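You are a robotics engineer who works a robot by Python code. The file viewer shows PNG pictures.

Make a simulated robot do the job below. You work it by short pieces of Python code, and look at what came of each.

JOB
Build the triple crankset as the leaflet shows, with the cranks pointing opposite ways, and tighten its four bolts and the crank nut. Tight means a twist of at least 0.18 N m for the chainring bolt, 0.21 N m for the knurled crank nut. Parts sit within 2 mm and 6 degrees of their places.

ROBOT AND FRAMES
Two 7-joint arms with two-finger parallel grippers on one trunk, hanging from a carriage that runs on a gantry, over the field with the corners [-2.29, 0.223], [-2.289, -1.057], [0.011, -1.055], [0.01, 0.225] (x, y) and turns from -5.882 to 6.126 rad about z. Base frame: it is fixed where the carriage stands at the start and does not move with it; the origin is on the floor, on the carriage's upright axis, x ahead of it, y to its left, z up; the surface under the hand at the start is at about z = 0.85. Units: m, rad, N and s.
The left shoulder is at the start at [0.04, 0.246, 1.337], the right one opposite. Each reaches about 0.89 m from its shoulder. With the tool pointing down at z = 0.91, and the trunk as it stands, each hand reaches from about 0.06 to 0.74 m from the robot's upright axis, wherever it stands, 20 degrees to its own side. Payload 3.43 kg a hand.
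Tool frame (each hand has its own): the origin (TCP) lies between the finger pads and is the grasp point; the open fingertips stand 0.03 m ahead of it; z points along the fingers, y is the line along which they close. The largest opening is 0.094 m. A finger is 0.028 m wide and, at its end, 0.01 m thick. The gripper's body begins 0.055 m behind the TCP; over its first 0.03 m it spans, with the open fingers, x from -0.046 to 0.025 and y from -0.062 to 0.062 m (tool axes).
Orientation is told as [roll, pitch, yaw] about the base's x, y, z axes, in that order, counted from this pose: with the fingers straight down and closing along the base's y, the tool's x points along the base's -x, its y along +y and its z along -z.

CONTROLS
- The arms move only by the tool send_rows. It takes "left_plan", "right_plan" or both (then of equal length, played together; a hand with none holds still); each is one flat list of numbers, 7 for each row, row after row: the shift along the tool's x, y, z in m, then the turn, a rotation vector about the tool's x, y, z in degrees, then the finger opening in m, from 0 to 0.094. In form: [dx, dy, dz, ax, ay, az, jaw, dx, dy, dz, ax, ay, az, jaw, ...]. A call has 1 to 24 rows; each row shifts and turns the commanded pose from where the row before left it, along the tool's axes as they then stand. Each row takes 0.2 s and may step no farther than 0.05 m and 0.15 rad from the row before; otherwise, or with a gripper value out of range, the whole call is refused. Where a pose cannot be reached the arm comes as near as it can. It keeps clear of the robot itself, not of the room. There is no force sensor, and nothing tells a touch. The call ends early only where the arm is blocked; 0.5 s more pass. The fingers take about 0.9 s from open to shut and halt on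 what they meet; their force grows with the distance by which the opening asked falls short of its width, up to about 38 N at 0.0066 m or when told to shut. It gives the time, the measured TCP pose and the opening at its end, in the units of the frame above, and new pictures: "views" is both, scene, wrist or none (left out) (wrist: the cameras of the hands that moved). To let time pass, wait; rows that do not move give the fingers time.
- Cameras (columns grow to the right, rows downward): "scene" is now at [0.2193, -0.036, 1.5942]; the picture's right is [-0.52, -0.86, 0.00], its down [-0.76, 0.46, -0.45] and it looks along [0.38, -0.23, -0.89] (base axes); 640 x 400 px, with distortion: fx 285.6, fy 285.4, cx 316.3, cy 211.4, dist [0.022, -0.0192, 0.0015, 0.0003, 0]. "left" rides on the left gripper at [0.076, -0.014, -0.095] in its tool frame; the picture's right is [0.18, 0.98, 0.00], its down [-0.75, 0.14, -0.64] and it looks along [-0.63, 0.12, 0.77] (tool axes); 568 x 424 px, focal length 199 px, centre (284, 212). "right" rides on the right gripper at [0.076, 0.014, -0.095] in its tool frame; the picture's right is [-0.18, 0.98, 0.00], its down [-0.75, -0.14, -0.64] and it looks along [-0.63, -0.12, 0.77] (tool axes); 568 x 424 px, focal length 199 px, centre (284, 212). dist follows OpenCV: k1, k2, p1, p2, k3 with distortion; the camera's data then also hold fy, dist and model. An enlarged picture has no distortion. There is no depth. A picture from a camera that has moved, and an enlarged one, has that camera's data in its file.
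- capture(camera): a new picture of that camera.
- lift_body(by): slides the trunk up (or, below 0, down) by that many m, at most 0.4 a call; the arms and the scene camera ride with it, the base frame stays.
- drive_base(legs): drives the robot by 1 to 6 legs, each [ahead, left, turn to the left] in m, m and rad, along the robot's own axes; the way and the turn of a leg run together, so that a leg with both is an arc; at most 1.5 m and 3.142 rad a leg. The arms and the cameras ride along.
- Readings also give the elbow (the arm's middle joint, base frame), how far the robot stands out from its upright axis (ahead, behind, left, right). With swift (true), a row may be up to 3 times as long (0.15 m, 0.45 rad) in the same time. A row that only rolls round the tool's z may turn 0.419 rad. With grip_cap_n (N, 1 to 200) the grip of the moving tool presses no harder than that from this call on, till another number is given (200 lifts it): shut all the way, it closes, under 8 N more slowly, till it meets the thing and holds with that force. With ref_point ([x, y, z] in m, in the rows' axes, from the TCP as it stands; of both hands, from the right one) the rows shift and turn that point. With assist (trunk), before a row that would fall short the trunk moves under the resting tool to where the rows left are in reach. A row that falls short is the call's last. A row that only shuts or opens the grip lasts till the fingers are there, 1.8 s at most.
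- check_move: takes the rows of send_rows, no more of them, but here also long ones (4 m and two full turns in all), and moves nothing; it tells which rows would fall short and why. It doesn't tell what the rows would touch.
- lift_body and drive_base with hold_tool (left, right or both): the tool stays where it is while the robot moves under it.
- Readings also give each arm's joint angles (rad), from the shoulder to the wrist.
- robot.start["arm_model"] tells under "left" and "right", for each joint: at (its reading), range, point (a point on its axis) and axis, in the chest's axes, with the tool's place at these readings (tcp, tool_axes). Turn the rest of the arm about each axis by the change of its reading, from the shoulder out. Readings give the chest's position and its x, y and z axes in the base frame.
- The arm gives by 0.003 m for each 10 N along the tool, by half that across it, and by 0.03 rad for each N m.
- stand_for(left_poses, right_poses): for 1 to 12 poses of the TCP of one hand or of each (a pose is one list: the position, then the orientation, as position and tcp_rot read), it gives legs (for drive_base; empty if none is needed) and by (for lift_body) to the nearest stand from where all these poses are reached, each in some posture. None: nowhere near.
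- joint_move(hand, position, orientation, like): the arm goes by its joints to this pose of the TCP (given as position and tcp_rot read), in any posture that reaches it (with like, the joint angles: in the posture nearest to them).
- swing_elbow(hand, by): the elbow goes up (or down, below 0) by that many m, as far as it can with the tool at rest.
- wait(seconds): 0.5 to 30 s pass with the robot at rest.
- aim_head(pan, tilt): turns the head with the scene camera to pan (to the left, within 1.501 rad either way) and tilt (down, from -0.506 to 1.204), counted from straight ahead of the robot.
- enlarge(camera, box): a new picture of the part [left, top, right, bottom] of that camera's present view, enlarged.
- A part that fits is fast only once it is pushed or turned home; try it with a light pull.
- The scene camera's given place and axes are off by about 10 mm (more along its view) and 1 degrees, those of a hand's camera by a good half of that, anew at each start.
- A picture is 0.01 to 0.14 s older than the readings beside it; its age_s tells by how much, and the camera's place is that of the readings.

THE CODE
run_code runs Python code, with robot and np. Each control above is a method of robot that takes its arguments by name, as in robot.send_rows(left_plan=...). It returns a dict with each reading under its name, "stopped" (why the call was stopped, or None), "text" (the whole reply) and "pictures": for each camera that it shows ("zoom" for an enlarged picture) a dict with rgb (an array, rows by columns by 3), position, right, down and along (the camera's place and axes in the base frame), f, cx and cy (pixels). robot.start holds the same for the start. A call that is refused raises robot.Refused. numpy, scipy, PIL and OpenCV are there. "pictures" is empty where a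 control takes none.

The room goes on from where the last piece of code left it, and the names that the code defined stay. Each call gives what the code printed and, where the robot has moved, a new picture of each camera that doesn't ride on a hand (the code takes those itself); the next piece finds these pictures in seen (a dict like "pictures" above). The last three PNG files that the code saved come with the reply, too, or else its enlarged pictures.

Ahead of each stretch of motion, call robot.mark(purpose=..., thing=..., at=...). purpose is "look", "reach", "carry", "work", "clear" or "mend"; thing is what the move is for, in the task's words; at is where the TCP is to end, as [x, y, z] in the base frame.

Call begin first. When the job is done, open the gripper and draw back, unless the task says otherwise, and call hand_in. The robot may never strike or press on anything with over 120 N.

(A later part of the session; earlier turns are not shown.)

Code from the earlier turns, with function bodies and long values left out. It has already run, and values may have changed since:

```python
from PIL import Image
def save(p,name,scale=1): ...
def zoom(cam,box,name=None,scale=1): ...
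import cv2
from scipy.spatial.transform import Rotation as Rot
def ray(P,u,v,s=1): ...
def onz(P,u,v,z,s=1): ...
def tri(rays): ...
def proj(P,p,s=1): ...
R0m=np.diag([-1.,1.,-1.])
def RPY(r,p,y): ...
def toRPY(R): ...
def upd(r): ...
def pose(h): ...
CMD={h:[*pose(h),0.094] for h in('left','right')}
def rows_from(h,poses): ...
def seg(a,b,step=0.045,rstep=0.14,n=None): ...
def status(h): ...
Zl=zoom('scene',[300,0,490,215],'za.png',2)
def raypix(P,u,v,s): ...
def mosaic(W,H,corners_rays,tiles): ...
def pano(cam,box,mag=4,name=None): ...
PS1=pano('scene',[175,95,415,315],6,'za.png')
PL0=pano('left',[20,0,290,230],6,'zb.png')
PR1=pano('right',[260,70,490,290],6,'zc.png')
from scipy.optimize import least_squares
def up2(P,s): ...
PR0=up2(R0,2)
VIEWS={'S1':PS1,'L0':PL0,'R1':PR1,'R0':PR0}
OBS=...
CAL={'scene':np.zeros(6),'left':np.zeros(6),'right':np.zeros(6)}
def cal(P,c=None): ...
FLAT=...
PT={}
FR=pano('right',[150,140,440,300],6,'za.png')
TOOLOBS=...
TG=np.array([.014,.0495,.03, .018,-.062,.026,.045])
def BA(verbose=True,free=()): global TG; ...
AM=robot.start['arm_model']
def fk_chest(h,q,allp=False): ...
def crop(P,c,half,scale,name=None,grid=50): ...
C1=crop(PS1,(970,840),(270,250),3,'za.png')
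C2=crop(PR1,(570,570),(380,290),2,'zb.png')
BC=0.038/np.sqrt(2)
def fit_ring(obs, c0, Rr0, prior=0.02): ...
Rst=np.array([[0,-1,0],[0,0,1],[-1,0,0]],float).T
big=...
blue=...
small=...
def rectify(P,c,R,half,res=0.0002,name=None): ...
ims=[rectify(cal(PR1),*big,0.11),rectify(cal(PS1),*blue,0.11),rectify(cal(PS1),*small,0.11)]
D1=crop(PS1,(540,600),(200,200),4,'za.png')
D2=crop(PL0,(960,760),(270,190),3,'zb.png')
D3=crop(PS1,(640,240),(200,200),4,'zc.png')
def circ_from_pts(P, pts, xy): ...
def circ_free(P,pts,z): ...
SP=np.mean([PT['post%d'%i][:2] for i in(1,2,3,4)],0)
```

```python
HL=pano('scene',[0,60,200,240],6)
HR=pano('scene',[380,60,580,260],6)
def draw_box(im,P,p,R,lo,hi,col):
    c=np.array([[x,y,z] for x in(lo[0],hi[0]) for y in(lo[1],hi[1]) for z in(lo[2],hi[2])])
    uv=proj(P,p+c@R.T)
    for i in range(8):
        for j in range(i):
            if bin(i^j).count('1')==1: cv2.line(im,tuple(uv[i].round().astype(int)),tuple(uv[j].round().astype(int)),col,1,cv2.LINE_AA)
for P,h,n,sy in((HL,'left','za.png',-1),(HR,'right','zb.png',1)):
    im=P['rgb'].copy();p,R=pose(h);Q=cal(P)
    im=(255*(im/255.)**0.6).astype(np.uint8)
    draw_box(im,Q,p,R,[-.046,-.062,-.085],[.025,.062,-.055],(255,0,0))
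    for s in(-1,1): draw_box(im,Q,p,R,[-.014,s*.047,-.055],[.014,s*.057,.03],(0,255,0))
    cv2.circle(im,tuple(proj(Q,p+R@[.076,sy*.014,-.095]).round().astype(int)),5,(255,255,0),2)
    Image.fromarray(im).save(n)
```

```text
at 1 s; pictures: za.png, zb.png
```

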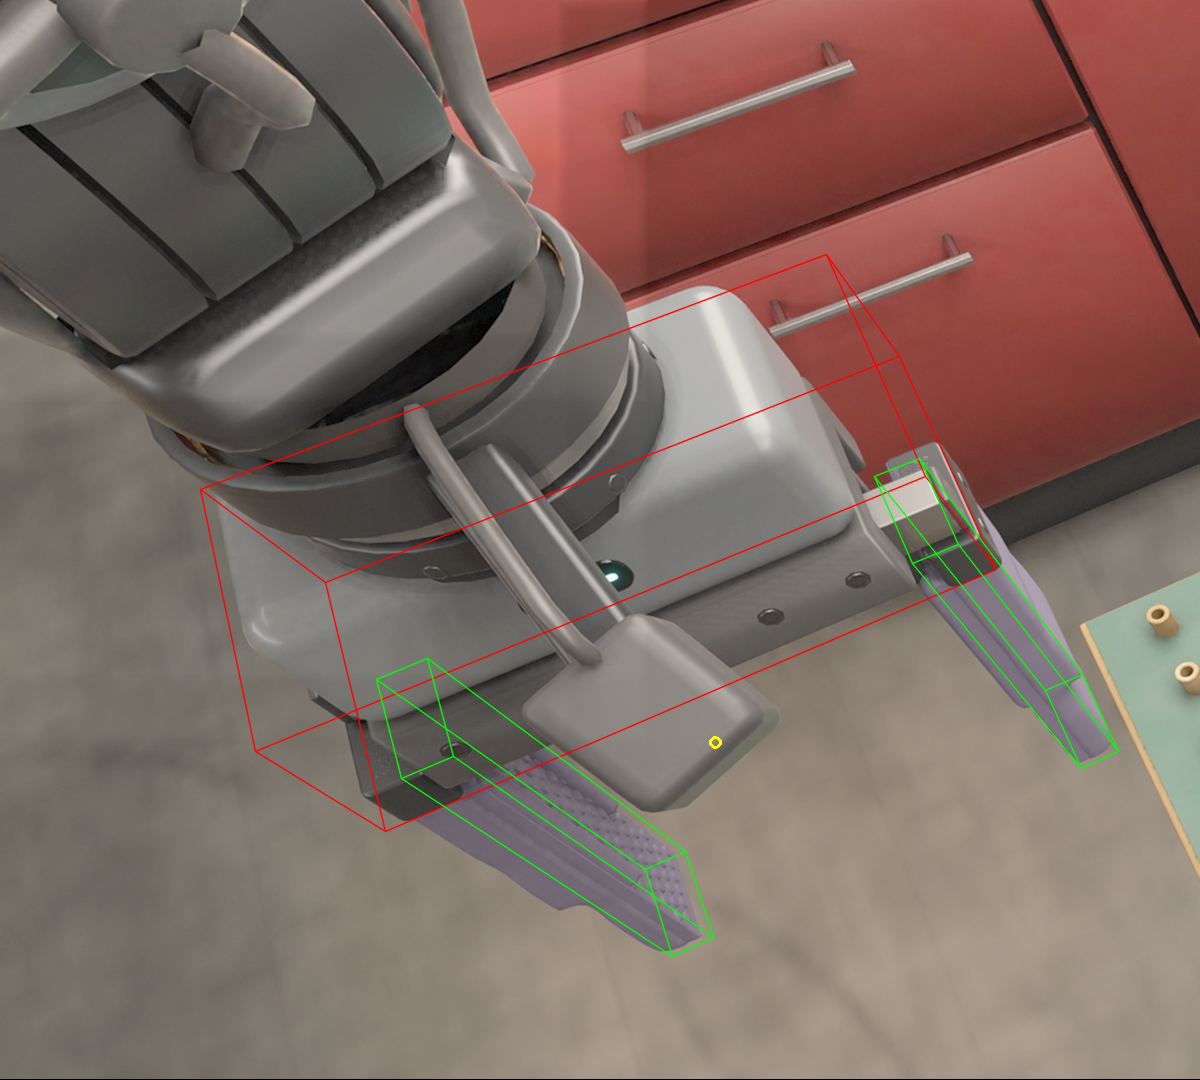

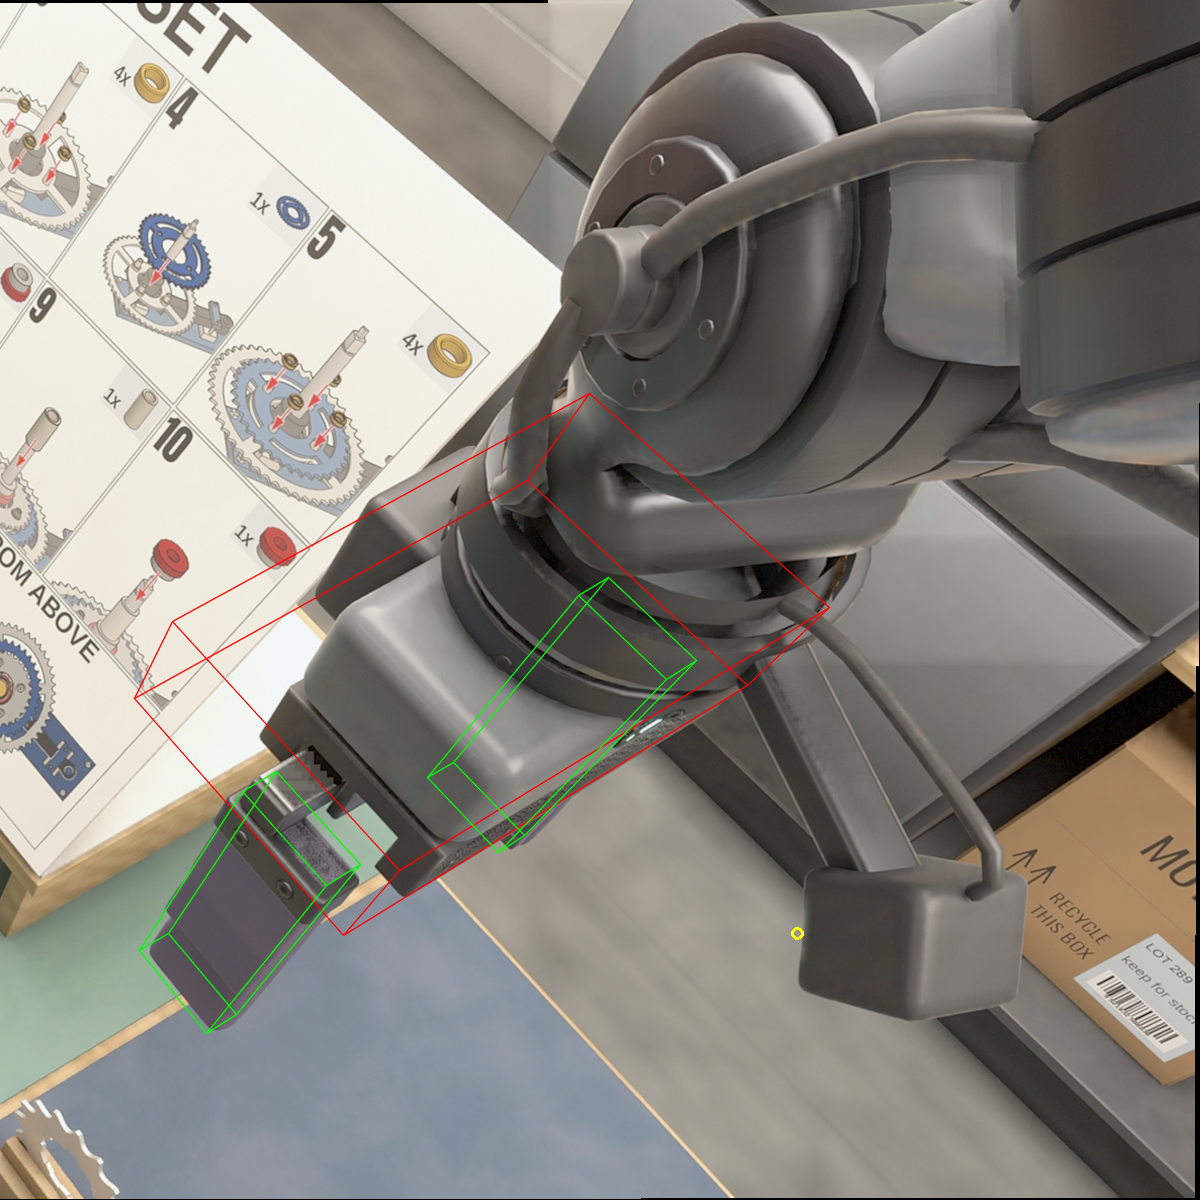

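```python
LIM=np.array(AM['left']['range'])
def Rz(a): return Rot.from_euler('z',a,degrees=True).as_matrix()
def Rx(a): return Rot.from_euler('x',a,degrees=True).as_matrix()
def Ry(a): return Rot.from_euler('y',a,degrees=True).as_matrix()
def down(a): return Rz(a-180)@R0m      # tool down, camera side toward azimuth a
def axes(x,z):
    x=np.array(x,float);z=np.array(z,float);z/=np.linalg.norm(z);x=x-z*(x@z);x/=np.linalg.norm(x);return np.stack([x,np.cross(z,x),z],1)
def ik(h,p,R,q0,stand,iters=60,cen=0.15):
    c,psi=np.array(stand[:3]),stand[3];Rc=Rz(psi);p=Rc.T@(np.array(p)-c);R=Rc.T@R
    q=np.array(q0,float);mid=LIM.mean(1);hw=(LIM[:,1]-LIM[:,0])/2
    for it in range(iters):
        pp,RR,pts,ax=fk_chest(h,q,True)
        e=np.r_[p-pp,0.3*cv2.Rodrigues(R@RR.T)[0].ravel()]
        J=np.vstack([np.cross(ax,pp-pts).T,0.3*ax.T])
        Ji=J.T@np.linalg.inv(J@J.T+1e-4*np.eye(6))
        u=(q-mid)/hw;g=-u**5/hw
        dq=Ji@e+(np.eye(7)-Ji@J)@g*(cen if it<iters-6 else 0)
        dq*=min(1,0.3/max(np.abs(dq).max(),1e-9));q=np.clip(q+dq,LIM[:,0],LIM[:,1])
    pp,RR=fk_chest(h,q);err=np.linalg.norm(p-pp)+0.3*np.linalg.norm(cv2.Rodrigues(R@RR.T)[0])
    return q,err,np.minimum(q-LIM[:,0],LIM[:,1]-q).min()
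SEEDS=[np.array(s,float) for s in([0.6,0.9,-0.6,1.4,-0.6,-0.6,0],[1.8,0.5,-1.6,1.4,-1.2,0,0],[0.5,0.4,0,1.3,0,-1.2,0])]
def best(h,p,R,stand):
    out=[]
    for s in SEEDS:
        for q7 in(-2,2):
            s=s.copy();s[6]=q7;q,e,m=ik(h,p,R,s,stand,40)
            out.append((m if e<0.002 else -e*10,q))
    return max(out,key=lambda t:t[0])
POSTS={'pp':SP+[BC,BC],'mp':SP+[-BC,BC],'mm':SP+[-BC,-BC],'pm':SP+[BC,-BC]}
# left hand: spindle seen at +25 deg in tool x-y = 25 deg clockwise from the camera side
AZ={k:np.degrees(np.arctan2(*(SP-v)[::-1]))+25 for k,v in POSTS.items()};print(AZ)
tests={'sleeve':([.609,-.085,.895],down(90)),'spb':([.549,-.224,.879],down(90)),'spe':([.695,-.1815,.879],down(45)),'sph':([.71,-.097,.879],down(45)),
'bigA':([.379,-.226,1.026],down(90)),'bigUpA':([.379,-.226,1.10],down(90)),'bigUpB':([.379,-.226,1.10],down(-90)),
'putX':([.625,-.091,.9],axes([1,0,0],[0,-1,-.05])),'putXhi':([.625,-.091,1.04],axes([1,0,0],[0,-1,0])),'put-X':([.625,-.091,.9],axes([-1,0,0],[0,-1,-.05])),
'spg':([.33,-.207,.879],down(0)),**{k:([*v,.924],down(AZ[k])) for k,v in POSTS.items()}}
import time;t0=time.time()
for stand in([0,0,1.336,0],[0,0,1.236,-30],[0,0,1.236,-50],[0,0,1.336,-50]):
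    print(stand)
    for k,(p,R) in tests.items():
        m,q=best('left',p,R,stand);print('   ',k,round(m,2),q.round(2))
print(time.time()-t0)
```

```text
{'pp': np.float64(-109.99999999999997), 'mp': np.float64(-20.00000000000003), 'mm': np.float64(70.00000000000003), 'pm': np.float64(159.99999999999997)}
[0, 0, 1.336, 0]
    sleeve -0.65 [ 1.05 -0.4  -0.26  0.2  -0.04 -1.3  -1.01]
    spb -2.3 [ 0.85 -0.4  -0.44  0.44  0.   -1.41 -0.81]
    spe -2.06 [ 0.96 -0.37 -0.34  0.35  0.01 -1.38 -1.78]
    sph -1.14 [ 1.15 -0.4  -0.19  0.03 -0.   -1.21 -1.88]
    bigA -0.88 [ 0.54 -0.4  -0.98  1.29  0.46 -2.01 -0.94]
    bigUpA -0.85 [ 1.91 -0.4  -1.86  1.15 -1.27  0.45  1.68]
    bigUpB -0.87 [ 1.92 -0.4  -1.87  1.16 -1.25  0.47 -1.45]
    putX -0.39 [ 0.94 -0.22  1.53  0.03  0.   -1.34  2.52]
    putXhi 0.56 [ 1.13  0.16 -1.75  0.74  0.32  0.97 -0.2 ]
    put-X -0.38 [ 0.94 -0.15 -1.61  0.1   0.    1.28  2.52]
    spg 0.02 [ 0.25 -0.39 -0.9   1.27 -0.2  -1.72 -1.99]
    pp -1.19 [ 1.03 -0.4  -0.26  0.33  0.01 -1.42  1.78]
    mp -1.48 [ 1.08 -0.4  -0.27  0.19 -0.03 -1.35 -2.86]
    mm -1.97 [ 0.98 -0.4  -0.33  0.37 -0.   -1.44 -1.25]
    pm -1.96 [ 1.02 -0.4  -0.3   0.33  0.01 -1.43  0.28]
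[0, 0, 1.236, -30]
    sleeve 0.29 [ 1.7   0.51 -2.05  1.36 -1.18  0.2   1.39]
    spb 0.29 [ 1.63  0.12 -2.04  1.08 -1.18  0.26  1.52]
    spe 0.41 [ 1.09  0.   -0.02  0.46 -0.78 -1.54 -1.04]
    sph 0.32 [ 0.99  0.1   0.18  0.62 -1.14 -1.68 -0.87]
    bigA 0.33 [ 2.06  0.11 -1.98  1.74 -1.14  0.41  2.14]
    bigUpA 0.32 [ 2.23  0.12 -1.98  1.73 -1.14  0.6   2.14]
    bigUpB 0.34 [ 2.24  0.11 -1.99  1.73 -1.13  0.6  -1.  ]
    putX 1.13 [ 0.53  0.9  -0.88  1.38 -0.23  0.7  -0.76]
    putXhi 0.84 [ 0.56  1.05 -0.73  1.67 -0.26  0.57 -0.54]
    put-X 0.74 [ 0.37  0.72 -0.43  1.32 -0.72  0.6   2.06]
    spg 0.37 [ 1.72  0.07 -2.03  1.79 -1.1   0.06  0.65]
    pp 0.28 [ 1.73  0.28 -2.14  1.   -1.19  0.4  -2.21]
    mp 0.35 [ 1.81  0.35 -2.18  1.31 -1.11  0.34 -0.42]
    mm 0.28 [ 1.73  0.19 -2.11  1.08 -1.18  0.37  1.09]
    pm 0.16 [ 1.62  0.06 -2.08  0.61 -1.3   0.44  2.34]
[0, 0, 1.236, -50]
    sleeve 0.2 [ 1.7   1.12 -1.98  1.73 -1.27  0.01  1.47]
    spb 0.27 [ 1.66  0.7  -2.01  1.55 -1.19  0.08  1.72]
    spe 0.28 [ 1.64  0.71 -2.08  1.08 -1.18  0.26  0.49]
    sph 0.26 [ 1.66  0.95 -2.04  1.25 -1.2   0.17  0.4 ]
    bigA 0.27 [ 2.11  0.55 -2.05  2.08 -1.2   0.31  2.35]
    bigUpA 0.26 [ 2.31  0.54 -2.05  2.07 -1.21  0.51  2.34]
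    bigUpB 0.26 [ 2.31  0.54 -2.06  2.07 -1.2   0.51 -0.8 ]
    putX 0.81 [-0.34  0.82  0.24  1.6  -0.6   0.64 -1.01]
    putXhi 0.64 [-0.36  0.79  0.57  1.87 -0.76  0.5  -0.77]
    put-X 0.6 [-0.41  1.04  0.    1.63 -0.13  0.7   2.4 ]
    spg 0.34 [ 1.73  0.47 -2.07  2.08 -1.13 -0.08  0.86]
    pp 0.2 [ 1.79  0.94 -2.07  1.48 -1.27  0.16 -2.08]
    mp 0.24 [ 1.86  0.96 -2.13  1.7  -1.23  0.12 -0.33]
    mm 0.23 [ 1.8   0.81 -2.08  1.55 -1.23  0.16  1.26]
    pm 0.17 [ 1.71  0.79 -1.98  1.31 -1.3   0.17  2.62]
[0, 0, 1.336, -50]
    sleeve 0.36 [ 1.38  1.05 -1.87  1.57 -1.11 -0.09  1.38]
    spb 0.36 [ 1.39  0.65 -1.9   1.36 -1.11 -0.05  1.59]
    spe 0.41 [ 1.4   0.62 -2.01  0.85 -1.06  0.23  0.41]
    sph 0.42 [ 1.39  0.86 -1.96  1.05 -1.05  0.15  0.35]
    bigA 0.28 [ 1.83  0.55 -2.04  2.01 -1.18  0.06  2.3 ]
    bigUpA 0.27 [ 2.04  0.55 -2.05  2.07 -1.19  0.24  2.35]
    bigUpB 0.28 [ 2.04  0.55 -2.05  2.07 -1.19  0.25 -0.79]
    putX 0.89 [-0.17  0.78 -0.02  1.26 -0.58  0.8  -1.2 ]
    putXhi 0.79 [-0.36  0.8   0.34  1.67 -0.63  0.63 -0.96]
    put-X 0.8 [-0.17  0.9  -0.25  1.31 -0.2   0.85  2.2 ]
    spg 0.38 [ 1.44  0.46 -2.05  1.88 -1.09 -0.28  0.69]
    pp 0.32 [ 1.5   0.89 -1.94  1.34 -1.15  0.05 -2.15]
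    mp 0.37 [ 1.57  0.92 -2.05  1.57 -1.09  0.   -0.4 ]
    mm 0.33 [ 1.52  0.78 -1.96  1.41 -1.14  0.03  1.17]
    pm 0.25 [ 1.42  0.75 -1.8   1.15 -1.22  0.03  2.52]
9.838186025619507
at 1 s; pictures: none, as the robot has not moved
```

```python
def path(h,wps,v=0.045,w=0.14,blend=0.02,ease=True,vend=0.006):
    """wps: list of (p,R,jaw); blended path from the commanded pose, in rows"""
    pts=[tuple(CMD[h])]+[(np.array(p,float),R,j) for p,R,j in wps]
    L=[max(np.linalg.norm(b[0]-a[0]),np.linalg.norm(Rot.from_matrix(a[1].T@b[1]).as_rotvec())*v/w,1e-6) for a,b in zip(pts,pts[1:])]
    S=np.r_[0,np.cumsum(L)]
    def at(s):
        s=min(max(s,0),S[-1]);i=min(np.searchsorted(S,s,'right')-1,len(L)-1);t=(s-S[i])/L[i];a,b=pts[i],pts[i+1]
        return a[0]+(b[0]-a[0])*t,a[1]@Rot.from_rotvec(Rot.from_matrix(a[1].T@b[1]).as_rotvec()*t).as_matrix(),a[2]+(b[2]-a[2])*t
    def sm(s):
        b=min(blend,s,S[-1]-s)
        if b<1e-5: return at(s)
        Q=[at(s+b*u) for u in np.linspace(-1,1,9)]
        return np.mean([q[0] for q in Q],0),Rot.from_matrix(np.array([q[1] for q in Q])).mean().as_matrix(),at(s)[2]
    n=1
    while True:
        st=np.array([min(v,0.4*v*1.7**i,vend*2.0**(n-1-i)) if ease else v for i in range(n)])
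        if st.sum()>=S[-1]-1e-9: break
        n+=1
    ss=np.cumsum(st)*S[-1]/st.sum()
    return [sm(s) for s in ss]
LOG=[]
def send(h,ps,cap=None,views='none',check=True,quiet=False):
    r=None
    k=int(np.ceil(len(ps)/24));m=int(np.ceil(len(ps)/k))
    for i in range(0,len(ps),m):
        part=ps[i:i+m];plan={h+'_plan':rows_from(h,part)}
        if check:
            t=robot.check_move(**plan)['text']
            if 'would fall short' in t: raise RuntimeError(t)
        kw={} if cap is None else {'grip_cap_n':cap}
        if views!='none': kw['views']=views
        r=upd(robot.send_rows(**plan,**kw));CMD[h]=list(part[-1]);LOG.append(r['text'])
        if r['stopped'] or 'out of reach' in r['text']:
            print(r['text']);status(h);raise RuntimeError('stopped')
    if not quiet: status(h)
    return r
def go(h,wps,cap=None,**k): return send(h,path(h,wps,**k),cap)
def jaw(h,w,cap=None): return send(h,[(CMD[h][0],CMD[h][1],w)],cap,check=False)
def sync():
    for h in CMD: CMD[h]=[*pose(h),CMD[h][2]]
print('easel top', [ (lambda o,d:o+d*(0.836-o[0])/d[0])(*ray(cal({**Zl,'cam':'scene'}),492,13,2))])
robot.mark(purpose='reach',thing='sleeve',at=[0.609,-0.085,0.895])
r=upd(robot.drive_base(legs=[[0,0,float(np.radians(-50))]]));print(r['text'])
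r=upd(robot.aim_head(pan=0.75,tilt=1.05));print(r['text']);sync()
```

```text
easel top [array([ 0.836 , -0.5406,  1.1871])]
time: 4.2
left_position: [0.389, -0.3651, 1.2455]
left_tcp_rot: [0.004, -0.001, -0.868]
left_width: 0.0941
left_joint angles: [2.138, 0.175, -1.923, 1.367, -1.461, 0.593, 2.697]
left_elbow: [0.4248, -0.0719, 1.509]
right_position: [-0.063, -0.4333, 1.2091]
right_tcp_rot: [0.0, 0.001, -0.867]
right_width: 0.094
right_joint angles: [-0.161, 2.016, 0.555, 2.512, -1.396, 0.548, 2.723]
right_elbow: [-0.3534, -0.4228, 1.4905]
trunk travel left (down, up): [-0.65, 0.131]
robot x, y, heading: [-0.001, 0.0012, -0.865]
stands out: [0.584, 0.094, 0.353, 0.623]
chest position: [0.0004, 0.0007, 1.336]
chest axes: [[0.6469, -0.7626, 0.0], [0.7626, 0.6469, 0.0001], [-0.0001, 0.0, 1.0]]
head pan, tilt: [-0.545, 1.107]
time: 6.0
left_position: [0.3887, -0.3653, 1.2455]
left_tcp_rot: [0.002, -0.001, -0.868]
left_width: 0.0941
left_joint angles: [2.138, 0.175, -1.923, 1.367, -1.461, 0.593, 2.697]
left_elbow: [0.4248, -0.0719, 1.509]
right_position: [-0.0632, -0.4333, 1.2092]
right_tcp_rot: [0.0, 0.001, -0.867]
right_width: 0.094
right_joint angles: [-0.161, 2.016, 0.555, 2.512, -1.396, 0.548, 2.723]
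right_elbow: [-0.3553, -0.4231, 1.4903]
trunk travel left (down, up): [-0.65, 0.131]
robot x, y, heading: [-0.001, 0.0012, -0.865]
stands out: [0.584, 0.094, 0.353, 0.623]
chest position: [0.0003, 0.0007, 1.336]
chest axes: [[0.6467, -0.7628, 0.0], [0.7628, 0.6467, 0.0], [0.0, 0.0, 1.0]]
head pan, tilt: [0.752, 1.051]
at 6 s; pictures: scene
```

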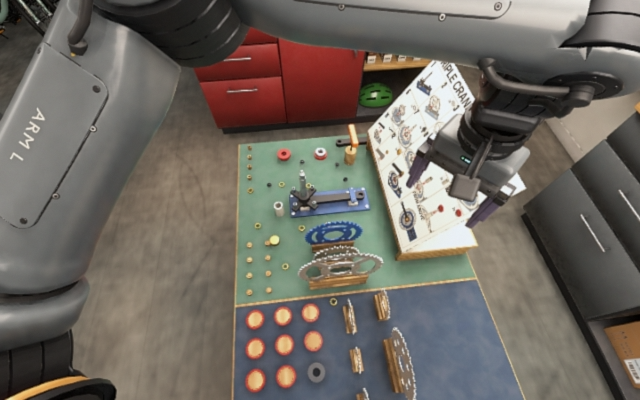

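```python
def sample(P,W):
    uv=proj(P,W).astype(np.float32);sh=uv.shape[:-1];uv=uv.reshape(-1,sh[-1],2)
    if 'flt' not in P: P['flt']=cv2.GaussianBlur(P['rgb'].astype(np.float32),(0,0),0.7)
    return cv2.remap(P['flt'],uv[...,0],uv[...,1],cv2.INTER_CUBIC,borderMode=cv2.BORDER_REPLICATE).reshape(*sh,3)
def fit_circles(P,c,circ,R=np.eye(3),search=0.003,win=0.0006,na=64,freer=True,mask=None):
    """P calibrated; circ: [(radius,sign)], sign +1: brighter outward, -1 darker outward, 0: any"""
    c=np.array(c,float);th=np.linspace(0,2*np.pi,na,endpoint=False);U=np.cos(th)[:,None]*R[:,0]+np.sin(th)[:,None]*R[:,1]
    pix=np.linalg.norm(c-P['position'])/P['f'];d=max(pix*0.9,0.00012)
    def resp(G,s): return s*G.mean(-1) if s else np.linalg.norm(G,axis=-1)/1.73
    if search:
        g=np.arange(-search,search+1e-9,max(0.0002,search/15));X,Y=np.meshgrid(g,g);C=c+X.reshape(-1,1)*R[:,0]+Y.reshape(-1,1)*R[:,1];sc=0
        dd=max(d,0.0003)
        for r_,s in circ:
            v=resp(sample(P,C[:,None]+(r_+dd)*U)-sample(P,C[:,None]+(r_-dd)*U),s);sc=sc+(np.sign(v)*np.sqrt(np.abs(v))).mean(1)
        c=C[np.argmax(sc)]
    rs=np.array([r_ for r_,s in circ]);r0=rs.copy()
    for it in range(3):
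        A=[];b=[];w=[]
        for i,(r_,s) in enumerate(circ):
            t=np.linspace(-win,win,25);W=c+(rs[i]+t)[None,:,None]*U[:,None]
            v=resp(sample(P,W+d*U[:,None])-sample(P,W-d*U[:,None]),s);k=v.argmax(1)
            for a in range(na):
                if 0<k[a]<24 and v[a,k[a]]>8 and (mask is None or mask(W[a,k[a]])):
                    y0,y1,y2=v[a,k[a]-1:k[a]+2];o=t[k[a]]+0.5*(y0-y2)/(y0-2*y1+y2-1e-9)*(t[1]-t[0])
                    row=np.zeros(2+len(circ));row[:2]=np.cos(th[a]),np.sin(th[a]);row[2+i]=1;A.append(row);b.append(o);w.append(min(y1,60)/60)
        if len(A)<8: return c,rs,9,0
        A=np.array(A);b=np.array(b);w=np.array(w);ww=w.copy();pr=np.zeros((len(circ),A.shape[1]));pr[:,2:]=np.eye(len(circ))*(1 if freer else 100)
        for _ in range(6):
            x=np.linalg.lstsq(np.vstack([A*ww[:,None],pr]),np.r_[b*ww,pr[:,2:]@(r0-rs)],rcond=None)[0];e=b-A@x;ww=w/np.sqrt(1+(e/(0.3*d))**2)
        c=c+x[0]*R[:,0]+x[1]*R[:,1];rs=rs+x[2:]
    return c,rs,float(np.sqrt(np.average(e**2,weights=ww))),float((np.abs(e)<0.6*d).sum()/na/len(circ))
def shape(k):
    if k.startswith('sp_'): return [(0.0059,1),(0.0086,-1)]
    if k.startswith('post'): return [(0.0032,1),(0.0048,-1)]
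    if k.startswith('sleeve'): return [(0.0089,1),(0.0131,-1)]
    if k[:2] in('pA','pB'): return [(0.0052,0)]
    if k.startswith('pb'): return [(0.0049,-1)]
    if k=='spin': return [(0.0033,-1)]
    if k=='nut': return [(0.0137,0)]
    if k in('t1','t2','t3','t4'): return [(0.0035,1),(0.0062,-1)]
    if k=='cupA': return [(0.0092,1),(0.017,-1)]
    if k=='cupB': return [(0.0092,1)]
    if k in('hole','crhole'): return [(0.0071,1)]
    if k in('cl1','cl2'): return [(0.0027,-1)]
    if k=='keyh': return [(0.018,0)]
def sheet(tiles,name,cols=8):
    h,w=tiles[0].shape[:2];rows=int(np.ceil(len(tiles)/cols));S=np.zeros((rows*h,cols*w,3),np.uint8)
    for i,t in enumerate(tiles): S[i//cols*h:(i//cols+1)*h,i%cols*w:(i%cols+1)*w]=t
    Image.fromarray(S).save(name)
def tile(Q,c,rs,label,R=np.eye(3),n=160,half=None):
    half=half or max(rs)*1.5;im=rectify(Q,c,R,half,2*half/n)[:n,:n].copy()
    if im.shape[0]<n or im.shape[1]<n: im=cv2.resize(im,(n,n))
    for r_ in rs:
        for a in np.arange(0,6.28,0.26): cv2.circle(im,(int(round((n/2+r_/half*n/2*np.cos(a))*16)),int(round((n/2+r_/half*n/2*np.sin(a))*16))),12,(255,0,0),-1,cv2.LINE_AA,4)
    cv2.putText(im,label,(2,12),0,0.45,(255,0,255),1);return im
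def detect(P,keys=None,name='za.png',search=0.004,c=None,minq=0.45):
    Q=cal(P,c);out={};T=[];H,W=P['rgb'].shape[:2]
    for k in keys or list(PT):
        sh=shape(k)
        if sh is None or (PT[k]-Q['position'])@Q['along']<0.02: continue
        uv=proj(Q,PT[k]);m=sh[-1][0]*Q['f']/np.linalg.norm(PT[k]-Q['position'])*1.2
        if not(m<uv[0]<W-m and m<uv[1]<H-m): continue
        cc,rs,e,q=fit_circles(Q,PT[k],sh,search=search)
        if q>=minq: out[k]=tuple(proj(Q,cc));T.append(tile(Q,cc,rs,'%s %.2f'%(k,q)))
        print(k,((cc-PT[k])[:2]*1000).round(1),(rs*1000).round(2),'q%.2f'%q,end=' | ') if q>=minq else None
    print()
    if T and name: sheet(T,name)
    return out
PT['sp_e']=np.array([.6952,-.1815,.8528]);PT['sp_h']=np.array([.7096,-.0965,.8528])
PS2=pano('scene',[232,130,395,315],6,'zc.png')
PL1=pano('left',[230,20,568,260],5)
dS2=detect(PS2,name='za.png',search=0.006);dL1=detect(PL1,name='zb.png',search=0.005)
```

```text
pA1 [ 1.8 -0.2] [5.07] q0.55 | pA2 [ 1.9 -0.7] [5.15] q0.45 | pA3 [1.8 0.3] [5.17] q0.59 | pA4 [ 0.9 -1.4] [5.21] q0.52 | pB1 [1.4 0.9] [5.18] q0.48 | pB2 [ 1.2 -1.9] [5.2] q0.48 | pB3 [ 1.4 -0. ] [5.17] q0.52 | nut [ 0.7 -0.1] [13.19] q0.84 | sp_a [ 0.1 -0.1] [5.73 8.18] q0.98 | sp_c [ 0.2 -0.1] [5.65 8.23] q0.92 | sp_d [-0.1 -0. ] [5.57 8.27] q0.88 | sp_f [ 0.1 -0.2] [5.76 8.18] q0.98 | sp_g [-0.4 -0.8] [5.75 8.21] q1.00 | post1 [-0.  -0.1] [3.25 4.87] q0.95 | post2 [ 0.2 -0.2] [3.29 4.9 ] q0.98 | post3 [-0.1 -0.5] [3.3  4.89] q0.96 | post4 [ 0.2 -0.3] [3.22 4.88] q0.88 | spin [ 0.7 -0.8] [3.02] q1.00 | sleeve [0.2 0.6] [ 8.81 13.08] q1.00 | pb1 [-0.2  0.2] [4.89] q0.88 | pb2 [-0.1  0.1] [4.83] q0.67 | pb3 [-0.1 -0.2] [4.85] q0.81 | pb4 [-0.3  0.2] [4.84] q0.73 | hole [-0.9  0.4] [6.91] q0.77 | cl1 [ 0.1 -0.5] [2.35] q0.61 | cl2 [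 0.  -0.2] [2.4] q0.66 | cupA [ 0.2 -0.2] [ 9.   16.85] q0.82 | cupB [0.1 0.1] [8.67] q1.00 | crhole [-0.   0.1] [6.84] q1.00 | keyh [-0.9 -0.1] [17.95] q0.80 | t1 [-0.5  0.2] [3.39 5.94] q0.96 | t2 [-0.1  0.1] [3.37 5.98] q0.98 | t3 [-0.  -0.3] [3.38 5.92] q0.98 | t4 [0.2 0. ] [3.4  5.91] q0.99 | sp_e [-0.1  0.1] [5.65 8.17] q0.95 | sp_h [0.3 0.1] [5.61 8.28] q0.86 | 
nut [2.3 2.3] [13.74] q0.78 | sp_a [2.4 2.1] [5.62 8.29] q0.69 | sp_b [2.8 1.8] [5.66 8.2 ] q0.73 | sp_c [2.4 2.3] [5.47 8.43] q0.97 | sp_d [2.3 2.6] [6.16 7.91] q0.73 | post1 [2.7 2.3] [3.07 4.84] q0.60 | post2 [2.6 1.8] [3.24 4.92] q0.98 | post3 [2.4 1.5] [3.26 4.97] q0.96 | post4 [3.3 1.8] [3.18 4.87] q0.91 | spin [3.2 1.4] [3.01] q1.00 | sleeve [2.7 3.6] [ 8.8  13.24] q0.99 | pb1 [2.5 2.5] [5.03] q0.69 | pb3 [2.8 1.3] [5.05] q0.84 | pb4 [3.2 1.7] [5.08] q0.78 | hole [2.2 1.7] [6.94] q0.89 | cl1 [2.8 1.1] [2.5] q0.84 | cl2 [3.  1.3] [2.49] q0.72 | cupA [5.2 2.5] [ 9.01 17.05] q0.78 | cupB [4.9 3.5] [8.65] q0.98 | crhole [5.2 2.1] [6.73] q0.58 | t1 [4.5 4.3] [3.26 6.16] q0.96 | t2 [4.4 4. ] [3.35 6.13] q1.00 | t3 [4.  3.4] [3.34 6.11] q0.98 | t4 [3.8 3.5] [3.36 6.09] q1.00 | sp_e [3.3 2.5] [5.51 8.47] q0.61 | sp_h [3.6 2.7] [5.49 8.56] q0.74 |
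at 6 s; pictures: zc.png, za.png, zb.png
```

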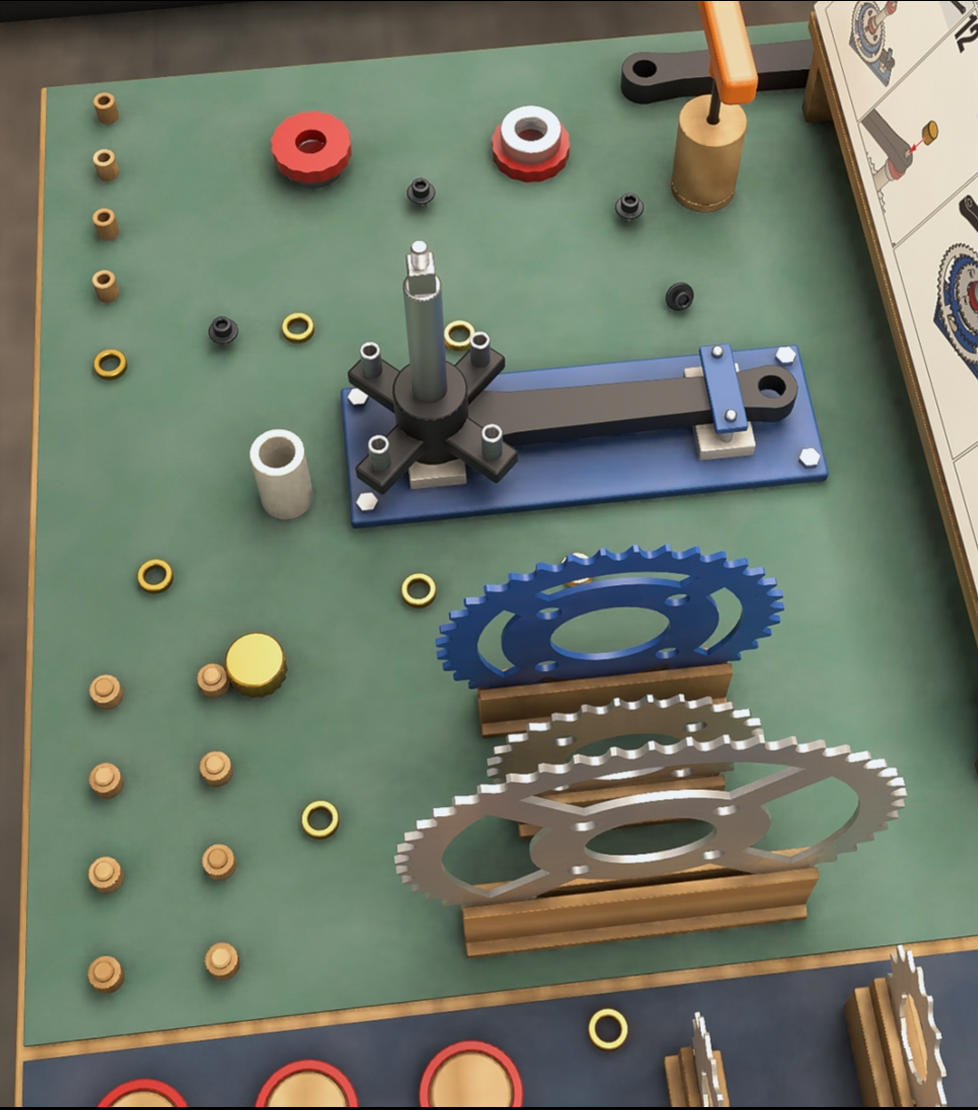

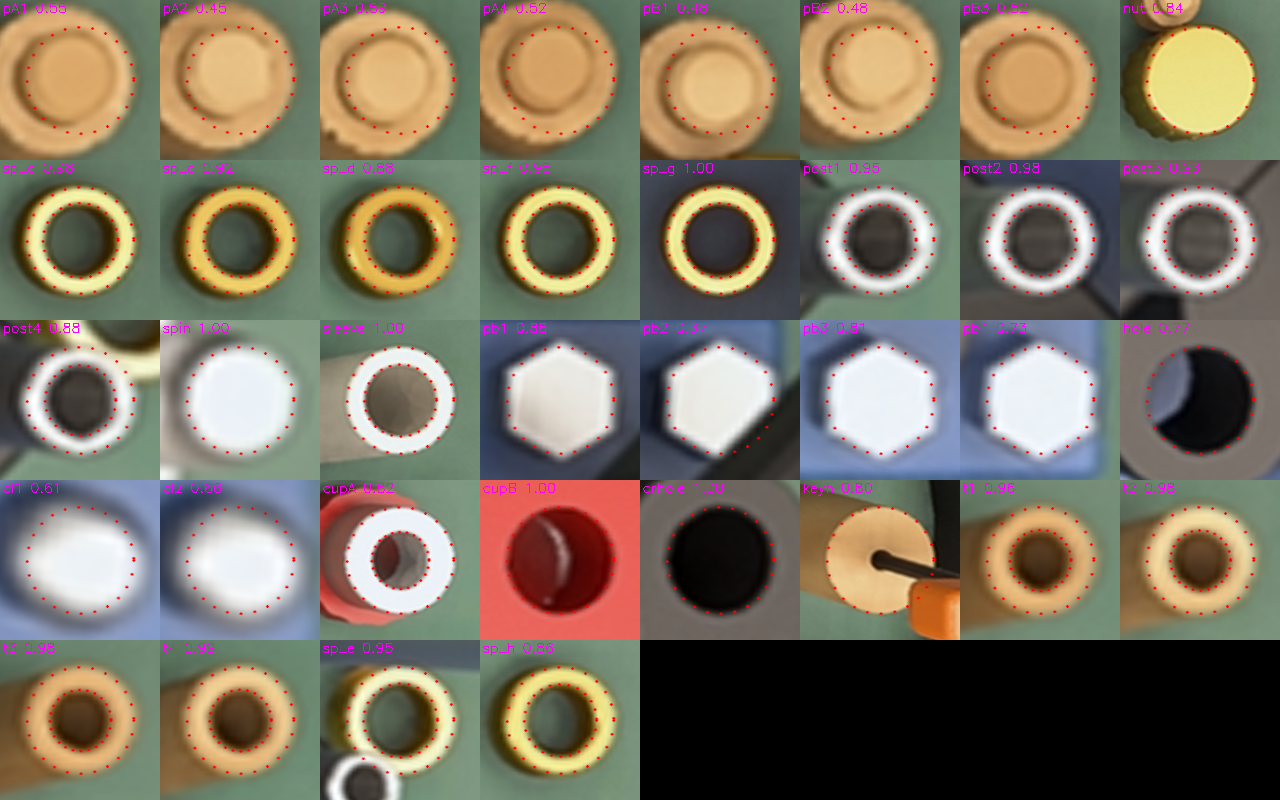

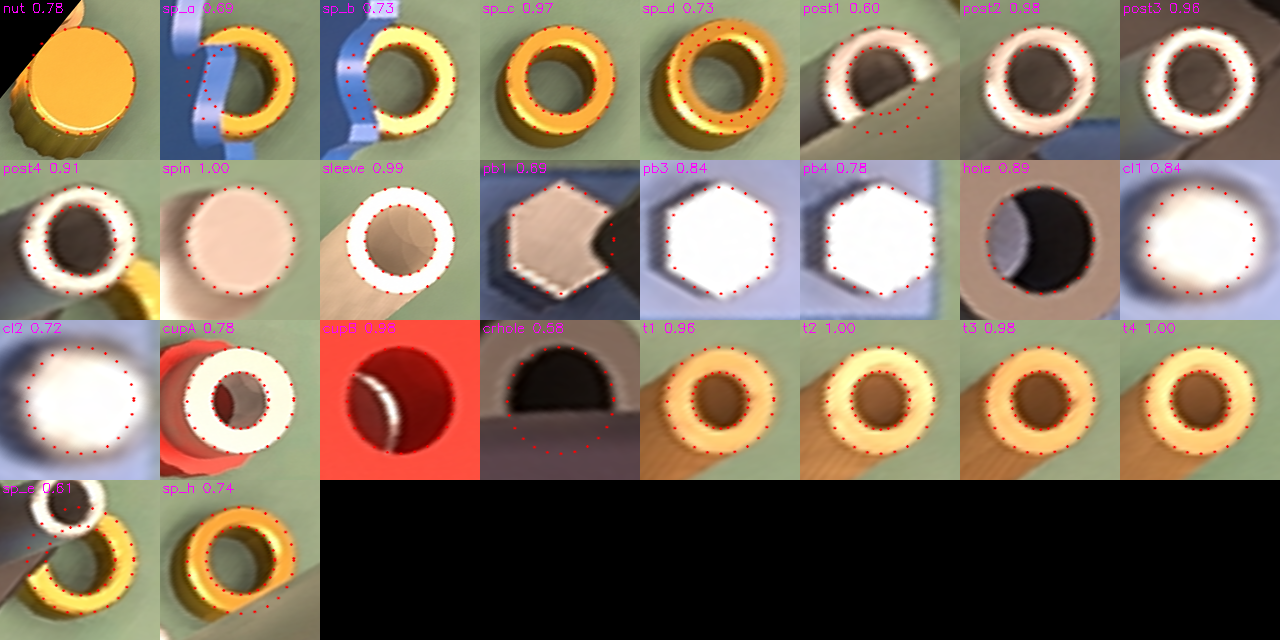

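```python
def Amat(P):
    A=np.stack([P['right'],P['down'],P['along']],1);U,_,Vt=np.linalg.svd(A);return U@Vt
for P in (PL0,PL1,PR0,PR1):
    p,R=P['tcp'];print(P['cam'],R.T@(P['position']-p),Rot.from_matrix(R.T@Amat(P)).as_rotvec())
_shape=shape
def shape(k):
    if k[:2] in('pA','pB') or k in('cl1','cl2','nut'): return None
    if k.startswith('sp_'): return [(0.00565,1),(0.00825,-1)]
    if k=='spin': return [(0.00302,-1)]
    if k=='cupB': return [(0.00867,1)]
    if k in('hole','crhole'): return [(0.0069,1)]
    if k in('t1','t2','t3','t4'): return [(0.00338,1),(0.006,-1)]
    return _shape(k)
SIG={}
def addview(name,P,det,sig=0.6):
    VIEWS[name]=P
    for k,uv in det.items(): OBS.setdefault(k,{})[name]=uv;SIG[k,name]=sig
import io,contextlib
with contextlib.redirect_stdout(io.StringIO()):
    for n,P in(('S1',PS1),('L0',PL0),('R1',PR1),('S2',PS2),('L1',PL1)):
        addview(n,P,detect(P,name=None,search=0.005 if n=='L1' else 0.002,minq=0.75))
FLAT[1]+=['sp_e','sp_h']
def cal(P,c=None,o=None):
    c=CAL[P['cam']] if c is None else c
    o=P.get('off',np.zeros(6)) if o is None else o
    A=Amat(P);Q=dict(P);pos=P['position']+A@c[:3];A=A@cv2.Rodrigues(np.array(c[3:],float))[0]
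    D=cv2.Rodrigues(np.array(o[3:],float))[0];piv=P['tcp'][0] if 'tcp' in P else pos
    Q['position']=piv+o[:3]+D@(pos-piv);Q['right'],Q['down'],Q['along']=(D@A).T;return Q
from scipy.sparse import lil_matrix
def BA(verbose=True,sp=0.0003,sr=0.001):
    global TG
    names=[k for k in OBS if len(OBS[k])>1];cams=['scene','left','right'];vs=list(VIEWS);ni={k:i for i,k in enumerate(names)}
    x0=np.concatenate([CAL[c] for c in cams]+[TG]+[VIEWS[v].get('off',np.zeros(6)) for v in vs]+[PT[k] for k in names]);nv=25+6*len(vs)
    D={v:[(ni[k],OBS[k][v],SIG.get((k,v),2.0 if v!='R0' else 1.2)) for k in names if v in OBS[k]] for v in vs}
    D={v:(np.array([a[0] for a in d]),np.array([a[1] for a in d]),np.array([a[2] for a in d])[:,None]) for v,d in D.items()}
    def res(x):
        C={c:x[6*i:6*i+6] for i,c in enumerate(cams)};g=x[18:25];X=x[nv:].reshape(-1,3);r=[];Qs={}
        for P,k,sx,sy,uv in TOOLOBS:
            if id(P) not in Qs: Qs[id(P)]=cal(P,C[P['cam']],np.zeros(6))
            q=[sx*g[0],sy*g[1],g[2]] if k=='f' else [g[3],sy*g[5 if k=='s1' else 6],g[4]]
            r.append((proj(Qs[id(P)],P['tcp'][0]+P['tcp'][1]@q)-uv)/2.)
        for i,v in enumerate(vs):
            o=x[25+6*i:31+6*i];P=VIEWS[v];ix,uv,sg=D[v]
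            r.append(((proj(cal(P,C[P['cam']],o),X[ix])-uv)/sg).ravel());r.append(o/np.repeat([sp,sr] if P['cam']!='scene' else [0.001,0.002],3))
        for gr in FLAT:
            z=X[[ni[k] for k in gr if k in ni],2];r.append((z-z.mean())/0.0002)
        r.append(C['scene']/[.01,.01,.012,.012,.012,.012])
        for c in('left','right'): r.append(C[c]/[.004,.004,.006,.007,.007,.007])
        r.append((g[:3]-[.014,.049,.03])/[.001,.003,.001])
        return np.concatenate(r)
    s=least_squares(res,x0,loss='soft_l1',x_scale=0.001,max_nfev=25)
    for i,c in enumerate(cams): CAL[c]=s.x[6*i:6*i+6]
    for i,v in enumerate(vs): VIEWS[v]['off']=s.x[25+6*i:31+6*i]
    TG=s.x[18:25];PT.update(dict(zip(names,s.x[nv:].reshape(-1,3))))
    sd=np.sqrt(np.diag(np.linalg.inv(s.jac.T@s.jac)))
    for i,c in enumerate(cams): print(c,CAL[c],'sd',sd[6*i:6*i+6])
    print('TG',TG,'toolrms',np.sqrt(np.mean((s.fun[:2*len(TOOLOBS)]*2)**2)).round(1))
    for v in vs:
        ix,uv,sg=D[v];e=proj(cal(VIEWS[v]),np.array([PT[names[i]] for i in ix]))-uv
        print(v,len(ix),'rms',np.sqrt((e**2).mean()).round(2),'off mm,mrad',(VIEWS[v]['off']*1000).round(1))
    for k in (names if verbose is True else verbose or []): print(k,PT[k],(sd[nv+3*ni[k]:nv+3*ni[k]+3]*1000).round(1),end=' | ')
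t0=time.time();BA();print(time.time()-t0)
```

```text
left [ 0.0759 -0.0134 -0.0947] [-0.5769 -0.4794  1.3247]
left [ 0.0746 -0.0145 -0.0959] [-0.5784 -0.4817  1.3244]
right [ 0.0766  0.0147 -0.0955] [-0.5065 -0.6085  1.6778]
right [ 0.0757  0.0161 -0.0963] [-0.5079 -0.607   1.679 ]
scene [ 0.0169 -0.0011 -0.0014 -0.0024 -0.0019 -0.0007] sd [0.0011 0.0014 0.0019 0.0023 0.0018 0.0017]
left [-0.0014 -0.0023  0.0019 -0.0095 -0.0005  0.0085] sd [0.0002 0.0008 0.0021 0.0019 0.0012 0.001 ]
right [-0.0022 -0.0045  0.0086 -0.015  -0.0005 -0.0068] sd [0.0002 0.0007 0.002  0.0018 0.0013 0.0012]
TG [ 0.0137  0.0482  0.0297  0.0247 -0.0654  0.0217  0.0395] toolrms 1.1
S1 41 rms 0.47 off mm,mrad [-0.2 -0.3 -0.1  0.2 -0.1  0.1]
L0 34 rms 0.54 off mm,mrad [-0.   0.  -0.2  0.2  0.1  0.5]
R1 25 rms 0.65 off mm,mrad [-0.  -0.2  0.  -0.4 -0.5 -0.4]
R0 15 rms 0.67 off mm,mrad [ 0.1  0.1  0.3  2.4 -0.5 -0. ]
S2 25 rms 0.1 off mm,mrad [ 0.1  0.3  0.1 -0.2  0.1 -0. ]
L1 15 rms 0.1 off mm,mrad [ 0.  -0.  -0.1  0.2  0.8 -0.4]
pA1 [0.5096 0.0042 0.8589] [1.4 0.7 2.7] | pA2 [0.4654 0.0042 0.8589] [1.4 0.6 2.7] | pA3 [0.4215 0.0038 0.8589] [1.3 0.7 2.7] | pA4 [0.3778 0.0042 0.8589] [1.2 0.7 2.7] | pB1 [ 0.5096 -0.046   0.8589] [1.5 0.6 2.7] | pB2 [ 0.4654 -0.0457  0.8589] [1.4 0.6 2.7] | pB3 [ 0.4217 -0.0459  0.8589] [1.3 0.6 2.7] | pB4 [ 0.3777 -0.0462  0.8589] [1.2 0.7 2.7] | nut [ 0.514  -0.0665  0.8625] [1.5 0.6 2.9] | sp_a [ 0.5466 -0.1461  0.8549] [1.5 0.5 2.7] | sp_b [ 0.5489 -0.224   0.8549] [1.6 0.6 2.7] | sp_c [ 0.5689 -0.0192  0.8548] [1.5 0.5 2.7] | sp_d [0.6962 0.0026 0.8549] [1.9 0.6 2.7] | sp_f [ 0.4368 -0.0916  0.8549] [1.3 0.4 2.7] | sp_g [ 0.3305 -0.2076  0.8549] [1.1 0.5 2.7] | post1 [ 0.6516 -0.1341  0.9083] [1.7 0.5 2.6] | post2 [ 0.5978 -0.1341  0.9083] [1.6 0.4 2.6] | post3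 [ 0.5979 -0.1879  0.9083] [1.6 0.5 2.6] | post4 [ 0.6516 -0.1879  0.9082] [1.7 0.5 2.6] | spin [ 0.6245 -0.1608  1.021 ] [1.5 0.4 2.4] | sleeve [ 0.6074 -0.0851  0.8941] [1.6 0.4 2.7] | pb1 [ 0.5937 -0.1251  0.8623] [1.7 0.5 2.8] | pb2 [ 0.6556 -0.125   0.8623] [1.8 0.5 2.8] | pb3 [ 0.5938 -0.3472  0.8623] [1.7 0.7 2.8] | pb4 [ 0.6559 -0.3473  0.8623] [1.9 0.8 2.8] | hole [ 0.6248 -0.3312  0.8823] [1.8 0.7 2.7] | cl1 [ 0.6057 -0.3061  0.8901] [1.8 1.  2.9] | cl2 [ 0.6437 -0.3061  0.8902] [1.9 1.  2.9] | cupA [ 0.8158 -0.2335  0.8705] [2.4 0.7 2.9] | cupB [ 0.8207 -0.1113  0.8705] [2.4 0.6 2.9] | crhole [ 0.8565 -0.3042  0.8665] [2.5 0.8 2.9] | keyh [ 0.78   -0.3263  0.9054] [2.1 0.8 2.7] | bolt1 [ 0.705  -0.058   0.8663] [2.2 1.  3.1] | bolt2 [ 0.7856 -0.1698  0.8664] [2.7 1.  3.1] | bolt3 [ 0.7622 -0.2816  0.8664] [2.4 1.1 3.1] | bolt4 [ 0.6959 -0.2994  0.8629] [2.2 1.2 3.1] | t1 [0.87   0.004  0.8642] [2.4 0.7 2.7] | t2 [0.8279 0.004  0.8642] [2.3 0.7 2.7] | t3 [0.7858 0.004  0.8642] [2.1 0.7 2.7] | t4 [0.7438 0.004  0.8642] [2.  0.6 2.7] | sp_h [ 0.7083 -0.0963  0.8549] [2.  0.6 2.7] | sp_e [ 0.6937 -0.1809  0.8549] [1.9 0.6 2.7] | 8.018120050430298
at 6 s; pictures: none, as the robot has not moved
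```

```python
MS=[(P['tcp'][1].T@(P['position']-P['tcp'][0]),P['tcp'][1].T@Amat(P)) for P in(PL0,PL1)]
def lpano(box,mag=5,name=None):
    P=pano('left',box,mag,name);p,R=P['tcp'];MS.append((R.T@(P['position']-p),R.T@Amat(P)));return P
sl=PT['sleeve'].copy()
robot.mark(purpose='reach',thing='sleeve',at=[float(sl[0]),float(sl[1]),0.902])
go('left',[([0.57,-0.11,1.13],down(98),0.06),([sl[0],sl[1],1.06],down(90),0.048),([sl[0],sl[1],0.965],down(90),0.045)],blend=0.04)
PL2=lpano([40,20,500,290],4,'zc.png')
d=detect(PL2,name='za.png',search=0.003,minq=0.7)
print(MS[-1][0],Rot.from_matrix(MS[-1][1]).as_rotvec())
```

```text
left t 9.9 pos [ 0.6087 -0.0867  0.9646] rpy deg [ -0.1  -0.1 -89.8] w 0.0455 | err mm [ 1.3 -1.6 -0.4] deg [-0.06  0.11  0.16] q [1.738, 1.054, -2.154, 1.693, -1.127, 0.031, 1.491] stop None
sp_c [-1.6  0.9] [5.87 8.11] q1.00 | sp_d [-0.6  0.9] [5.88 8.08] q0.77 | sleeve [-1.4  0.5] [ 8.8  13.13] q0.98 | cupB [-0.1  0. ] [8.69] q1.00 | t4 [-0.7  1. ] [3.38 6.02] q0.95 | 
[ 0.0766 -0.0145 -0.0953] [-0.5799 -0.481   1.3279]
at 10 s; pictures: scene, zc.png, za.png
```

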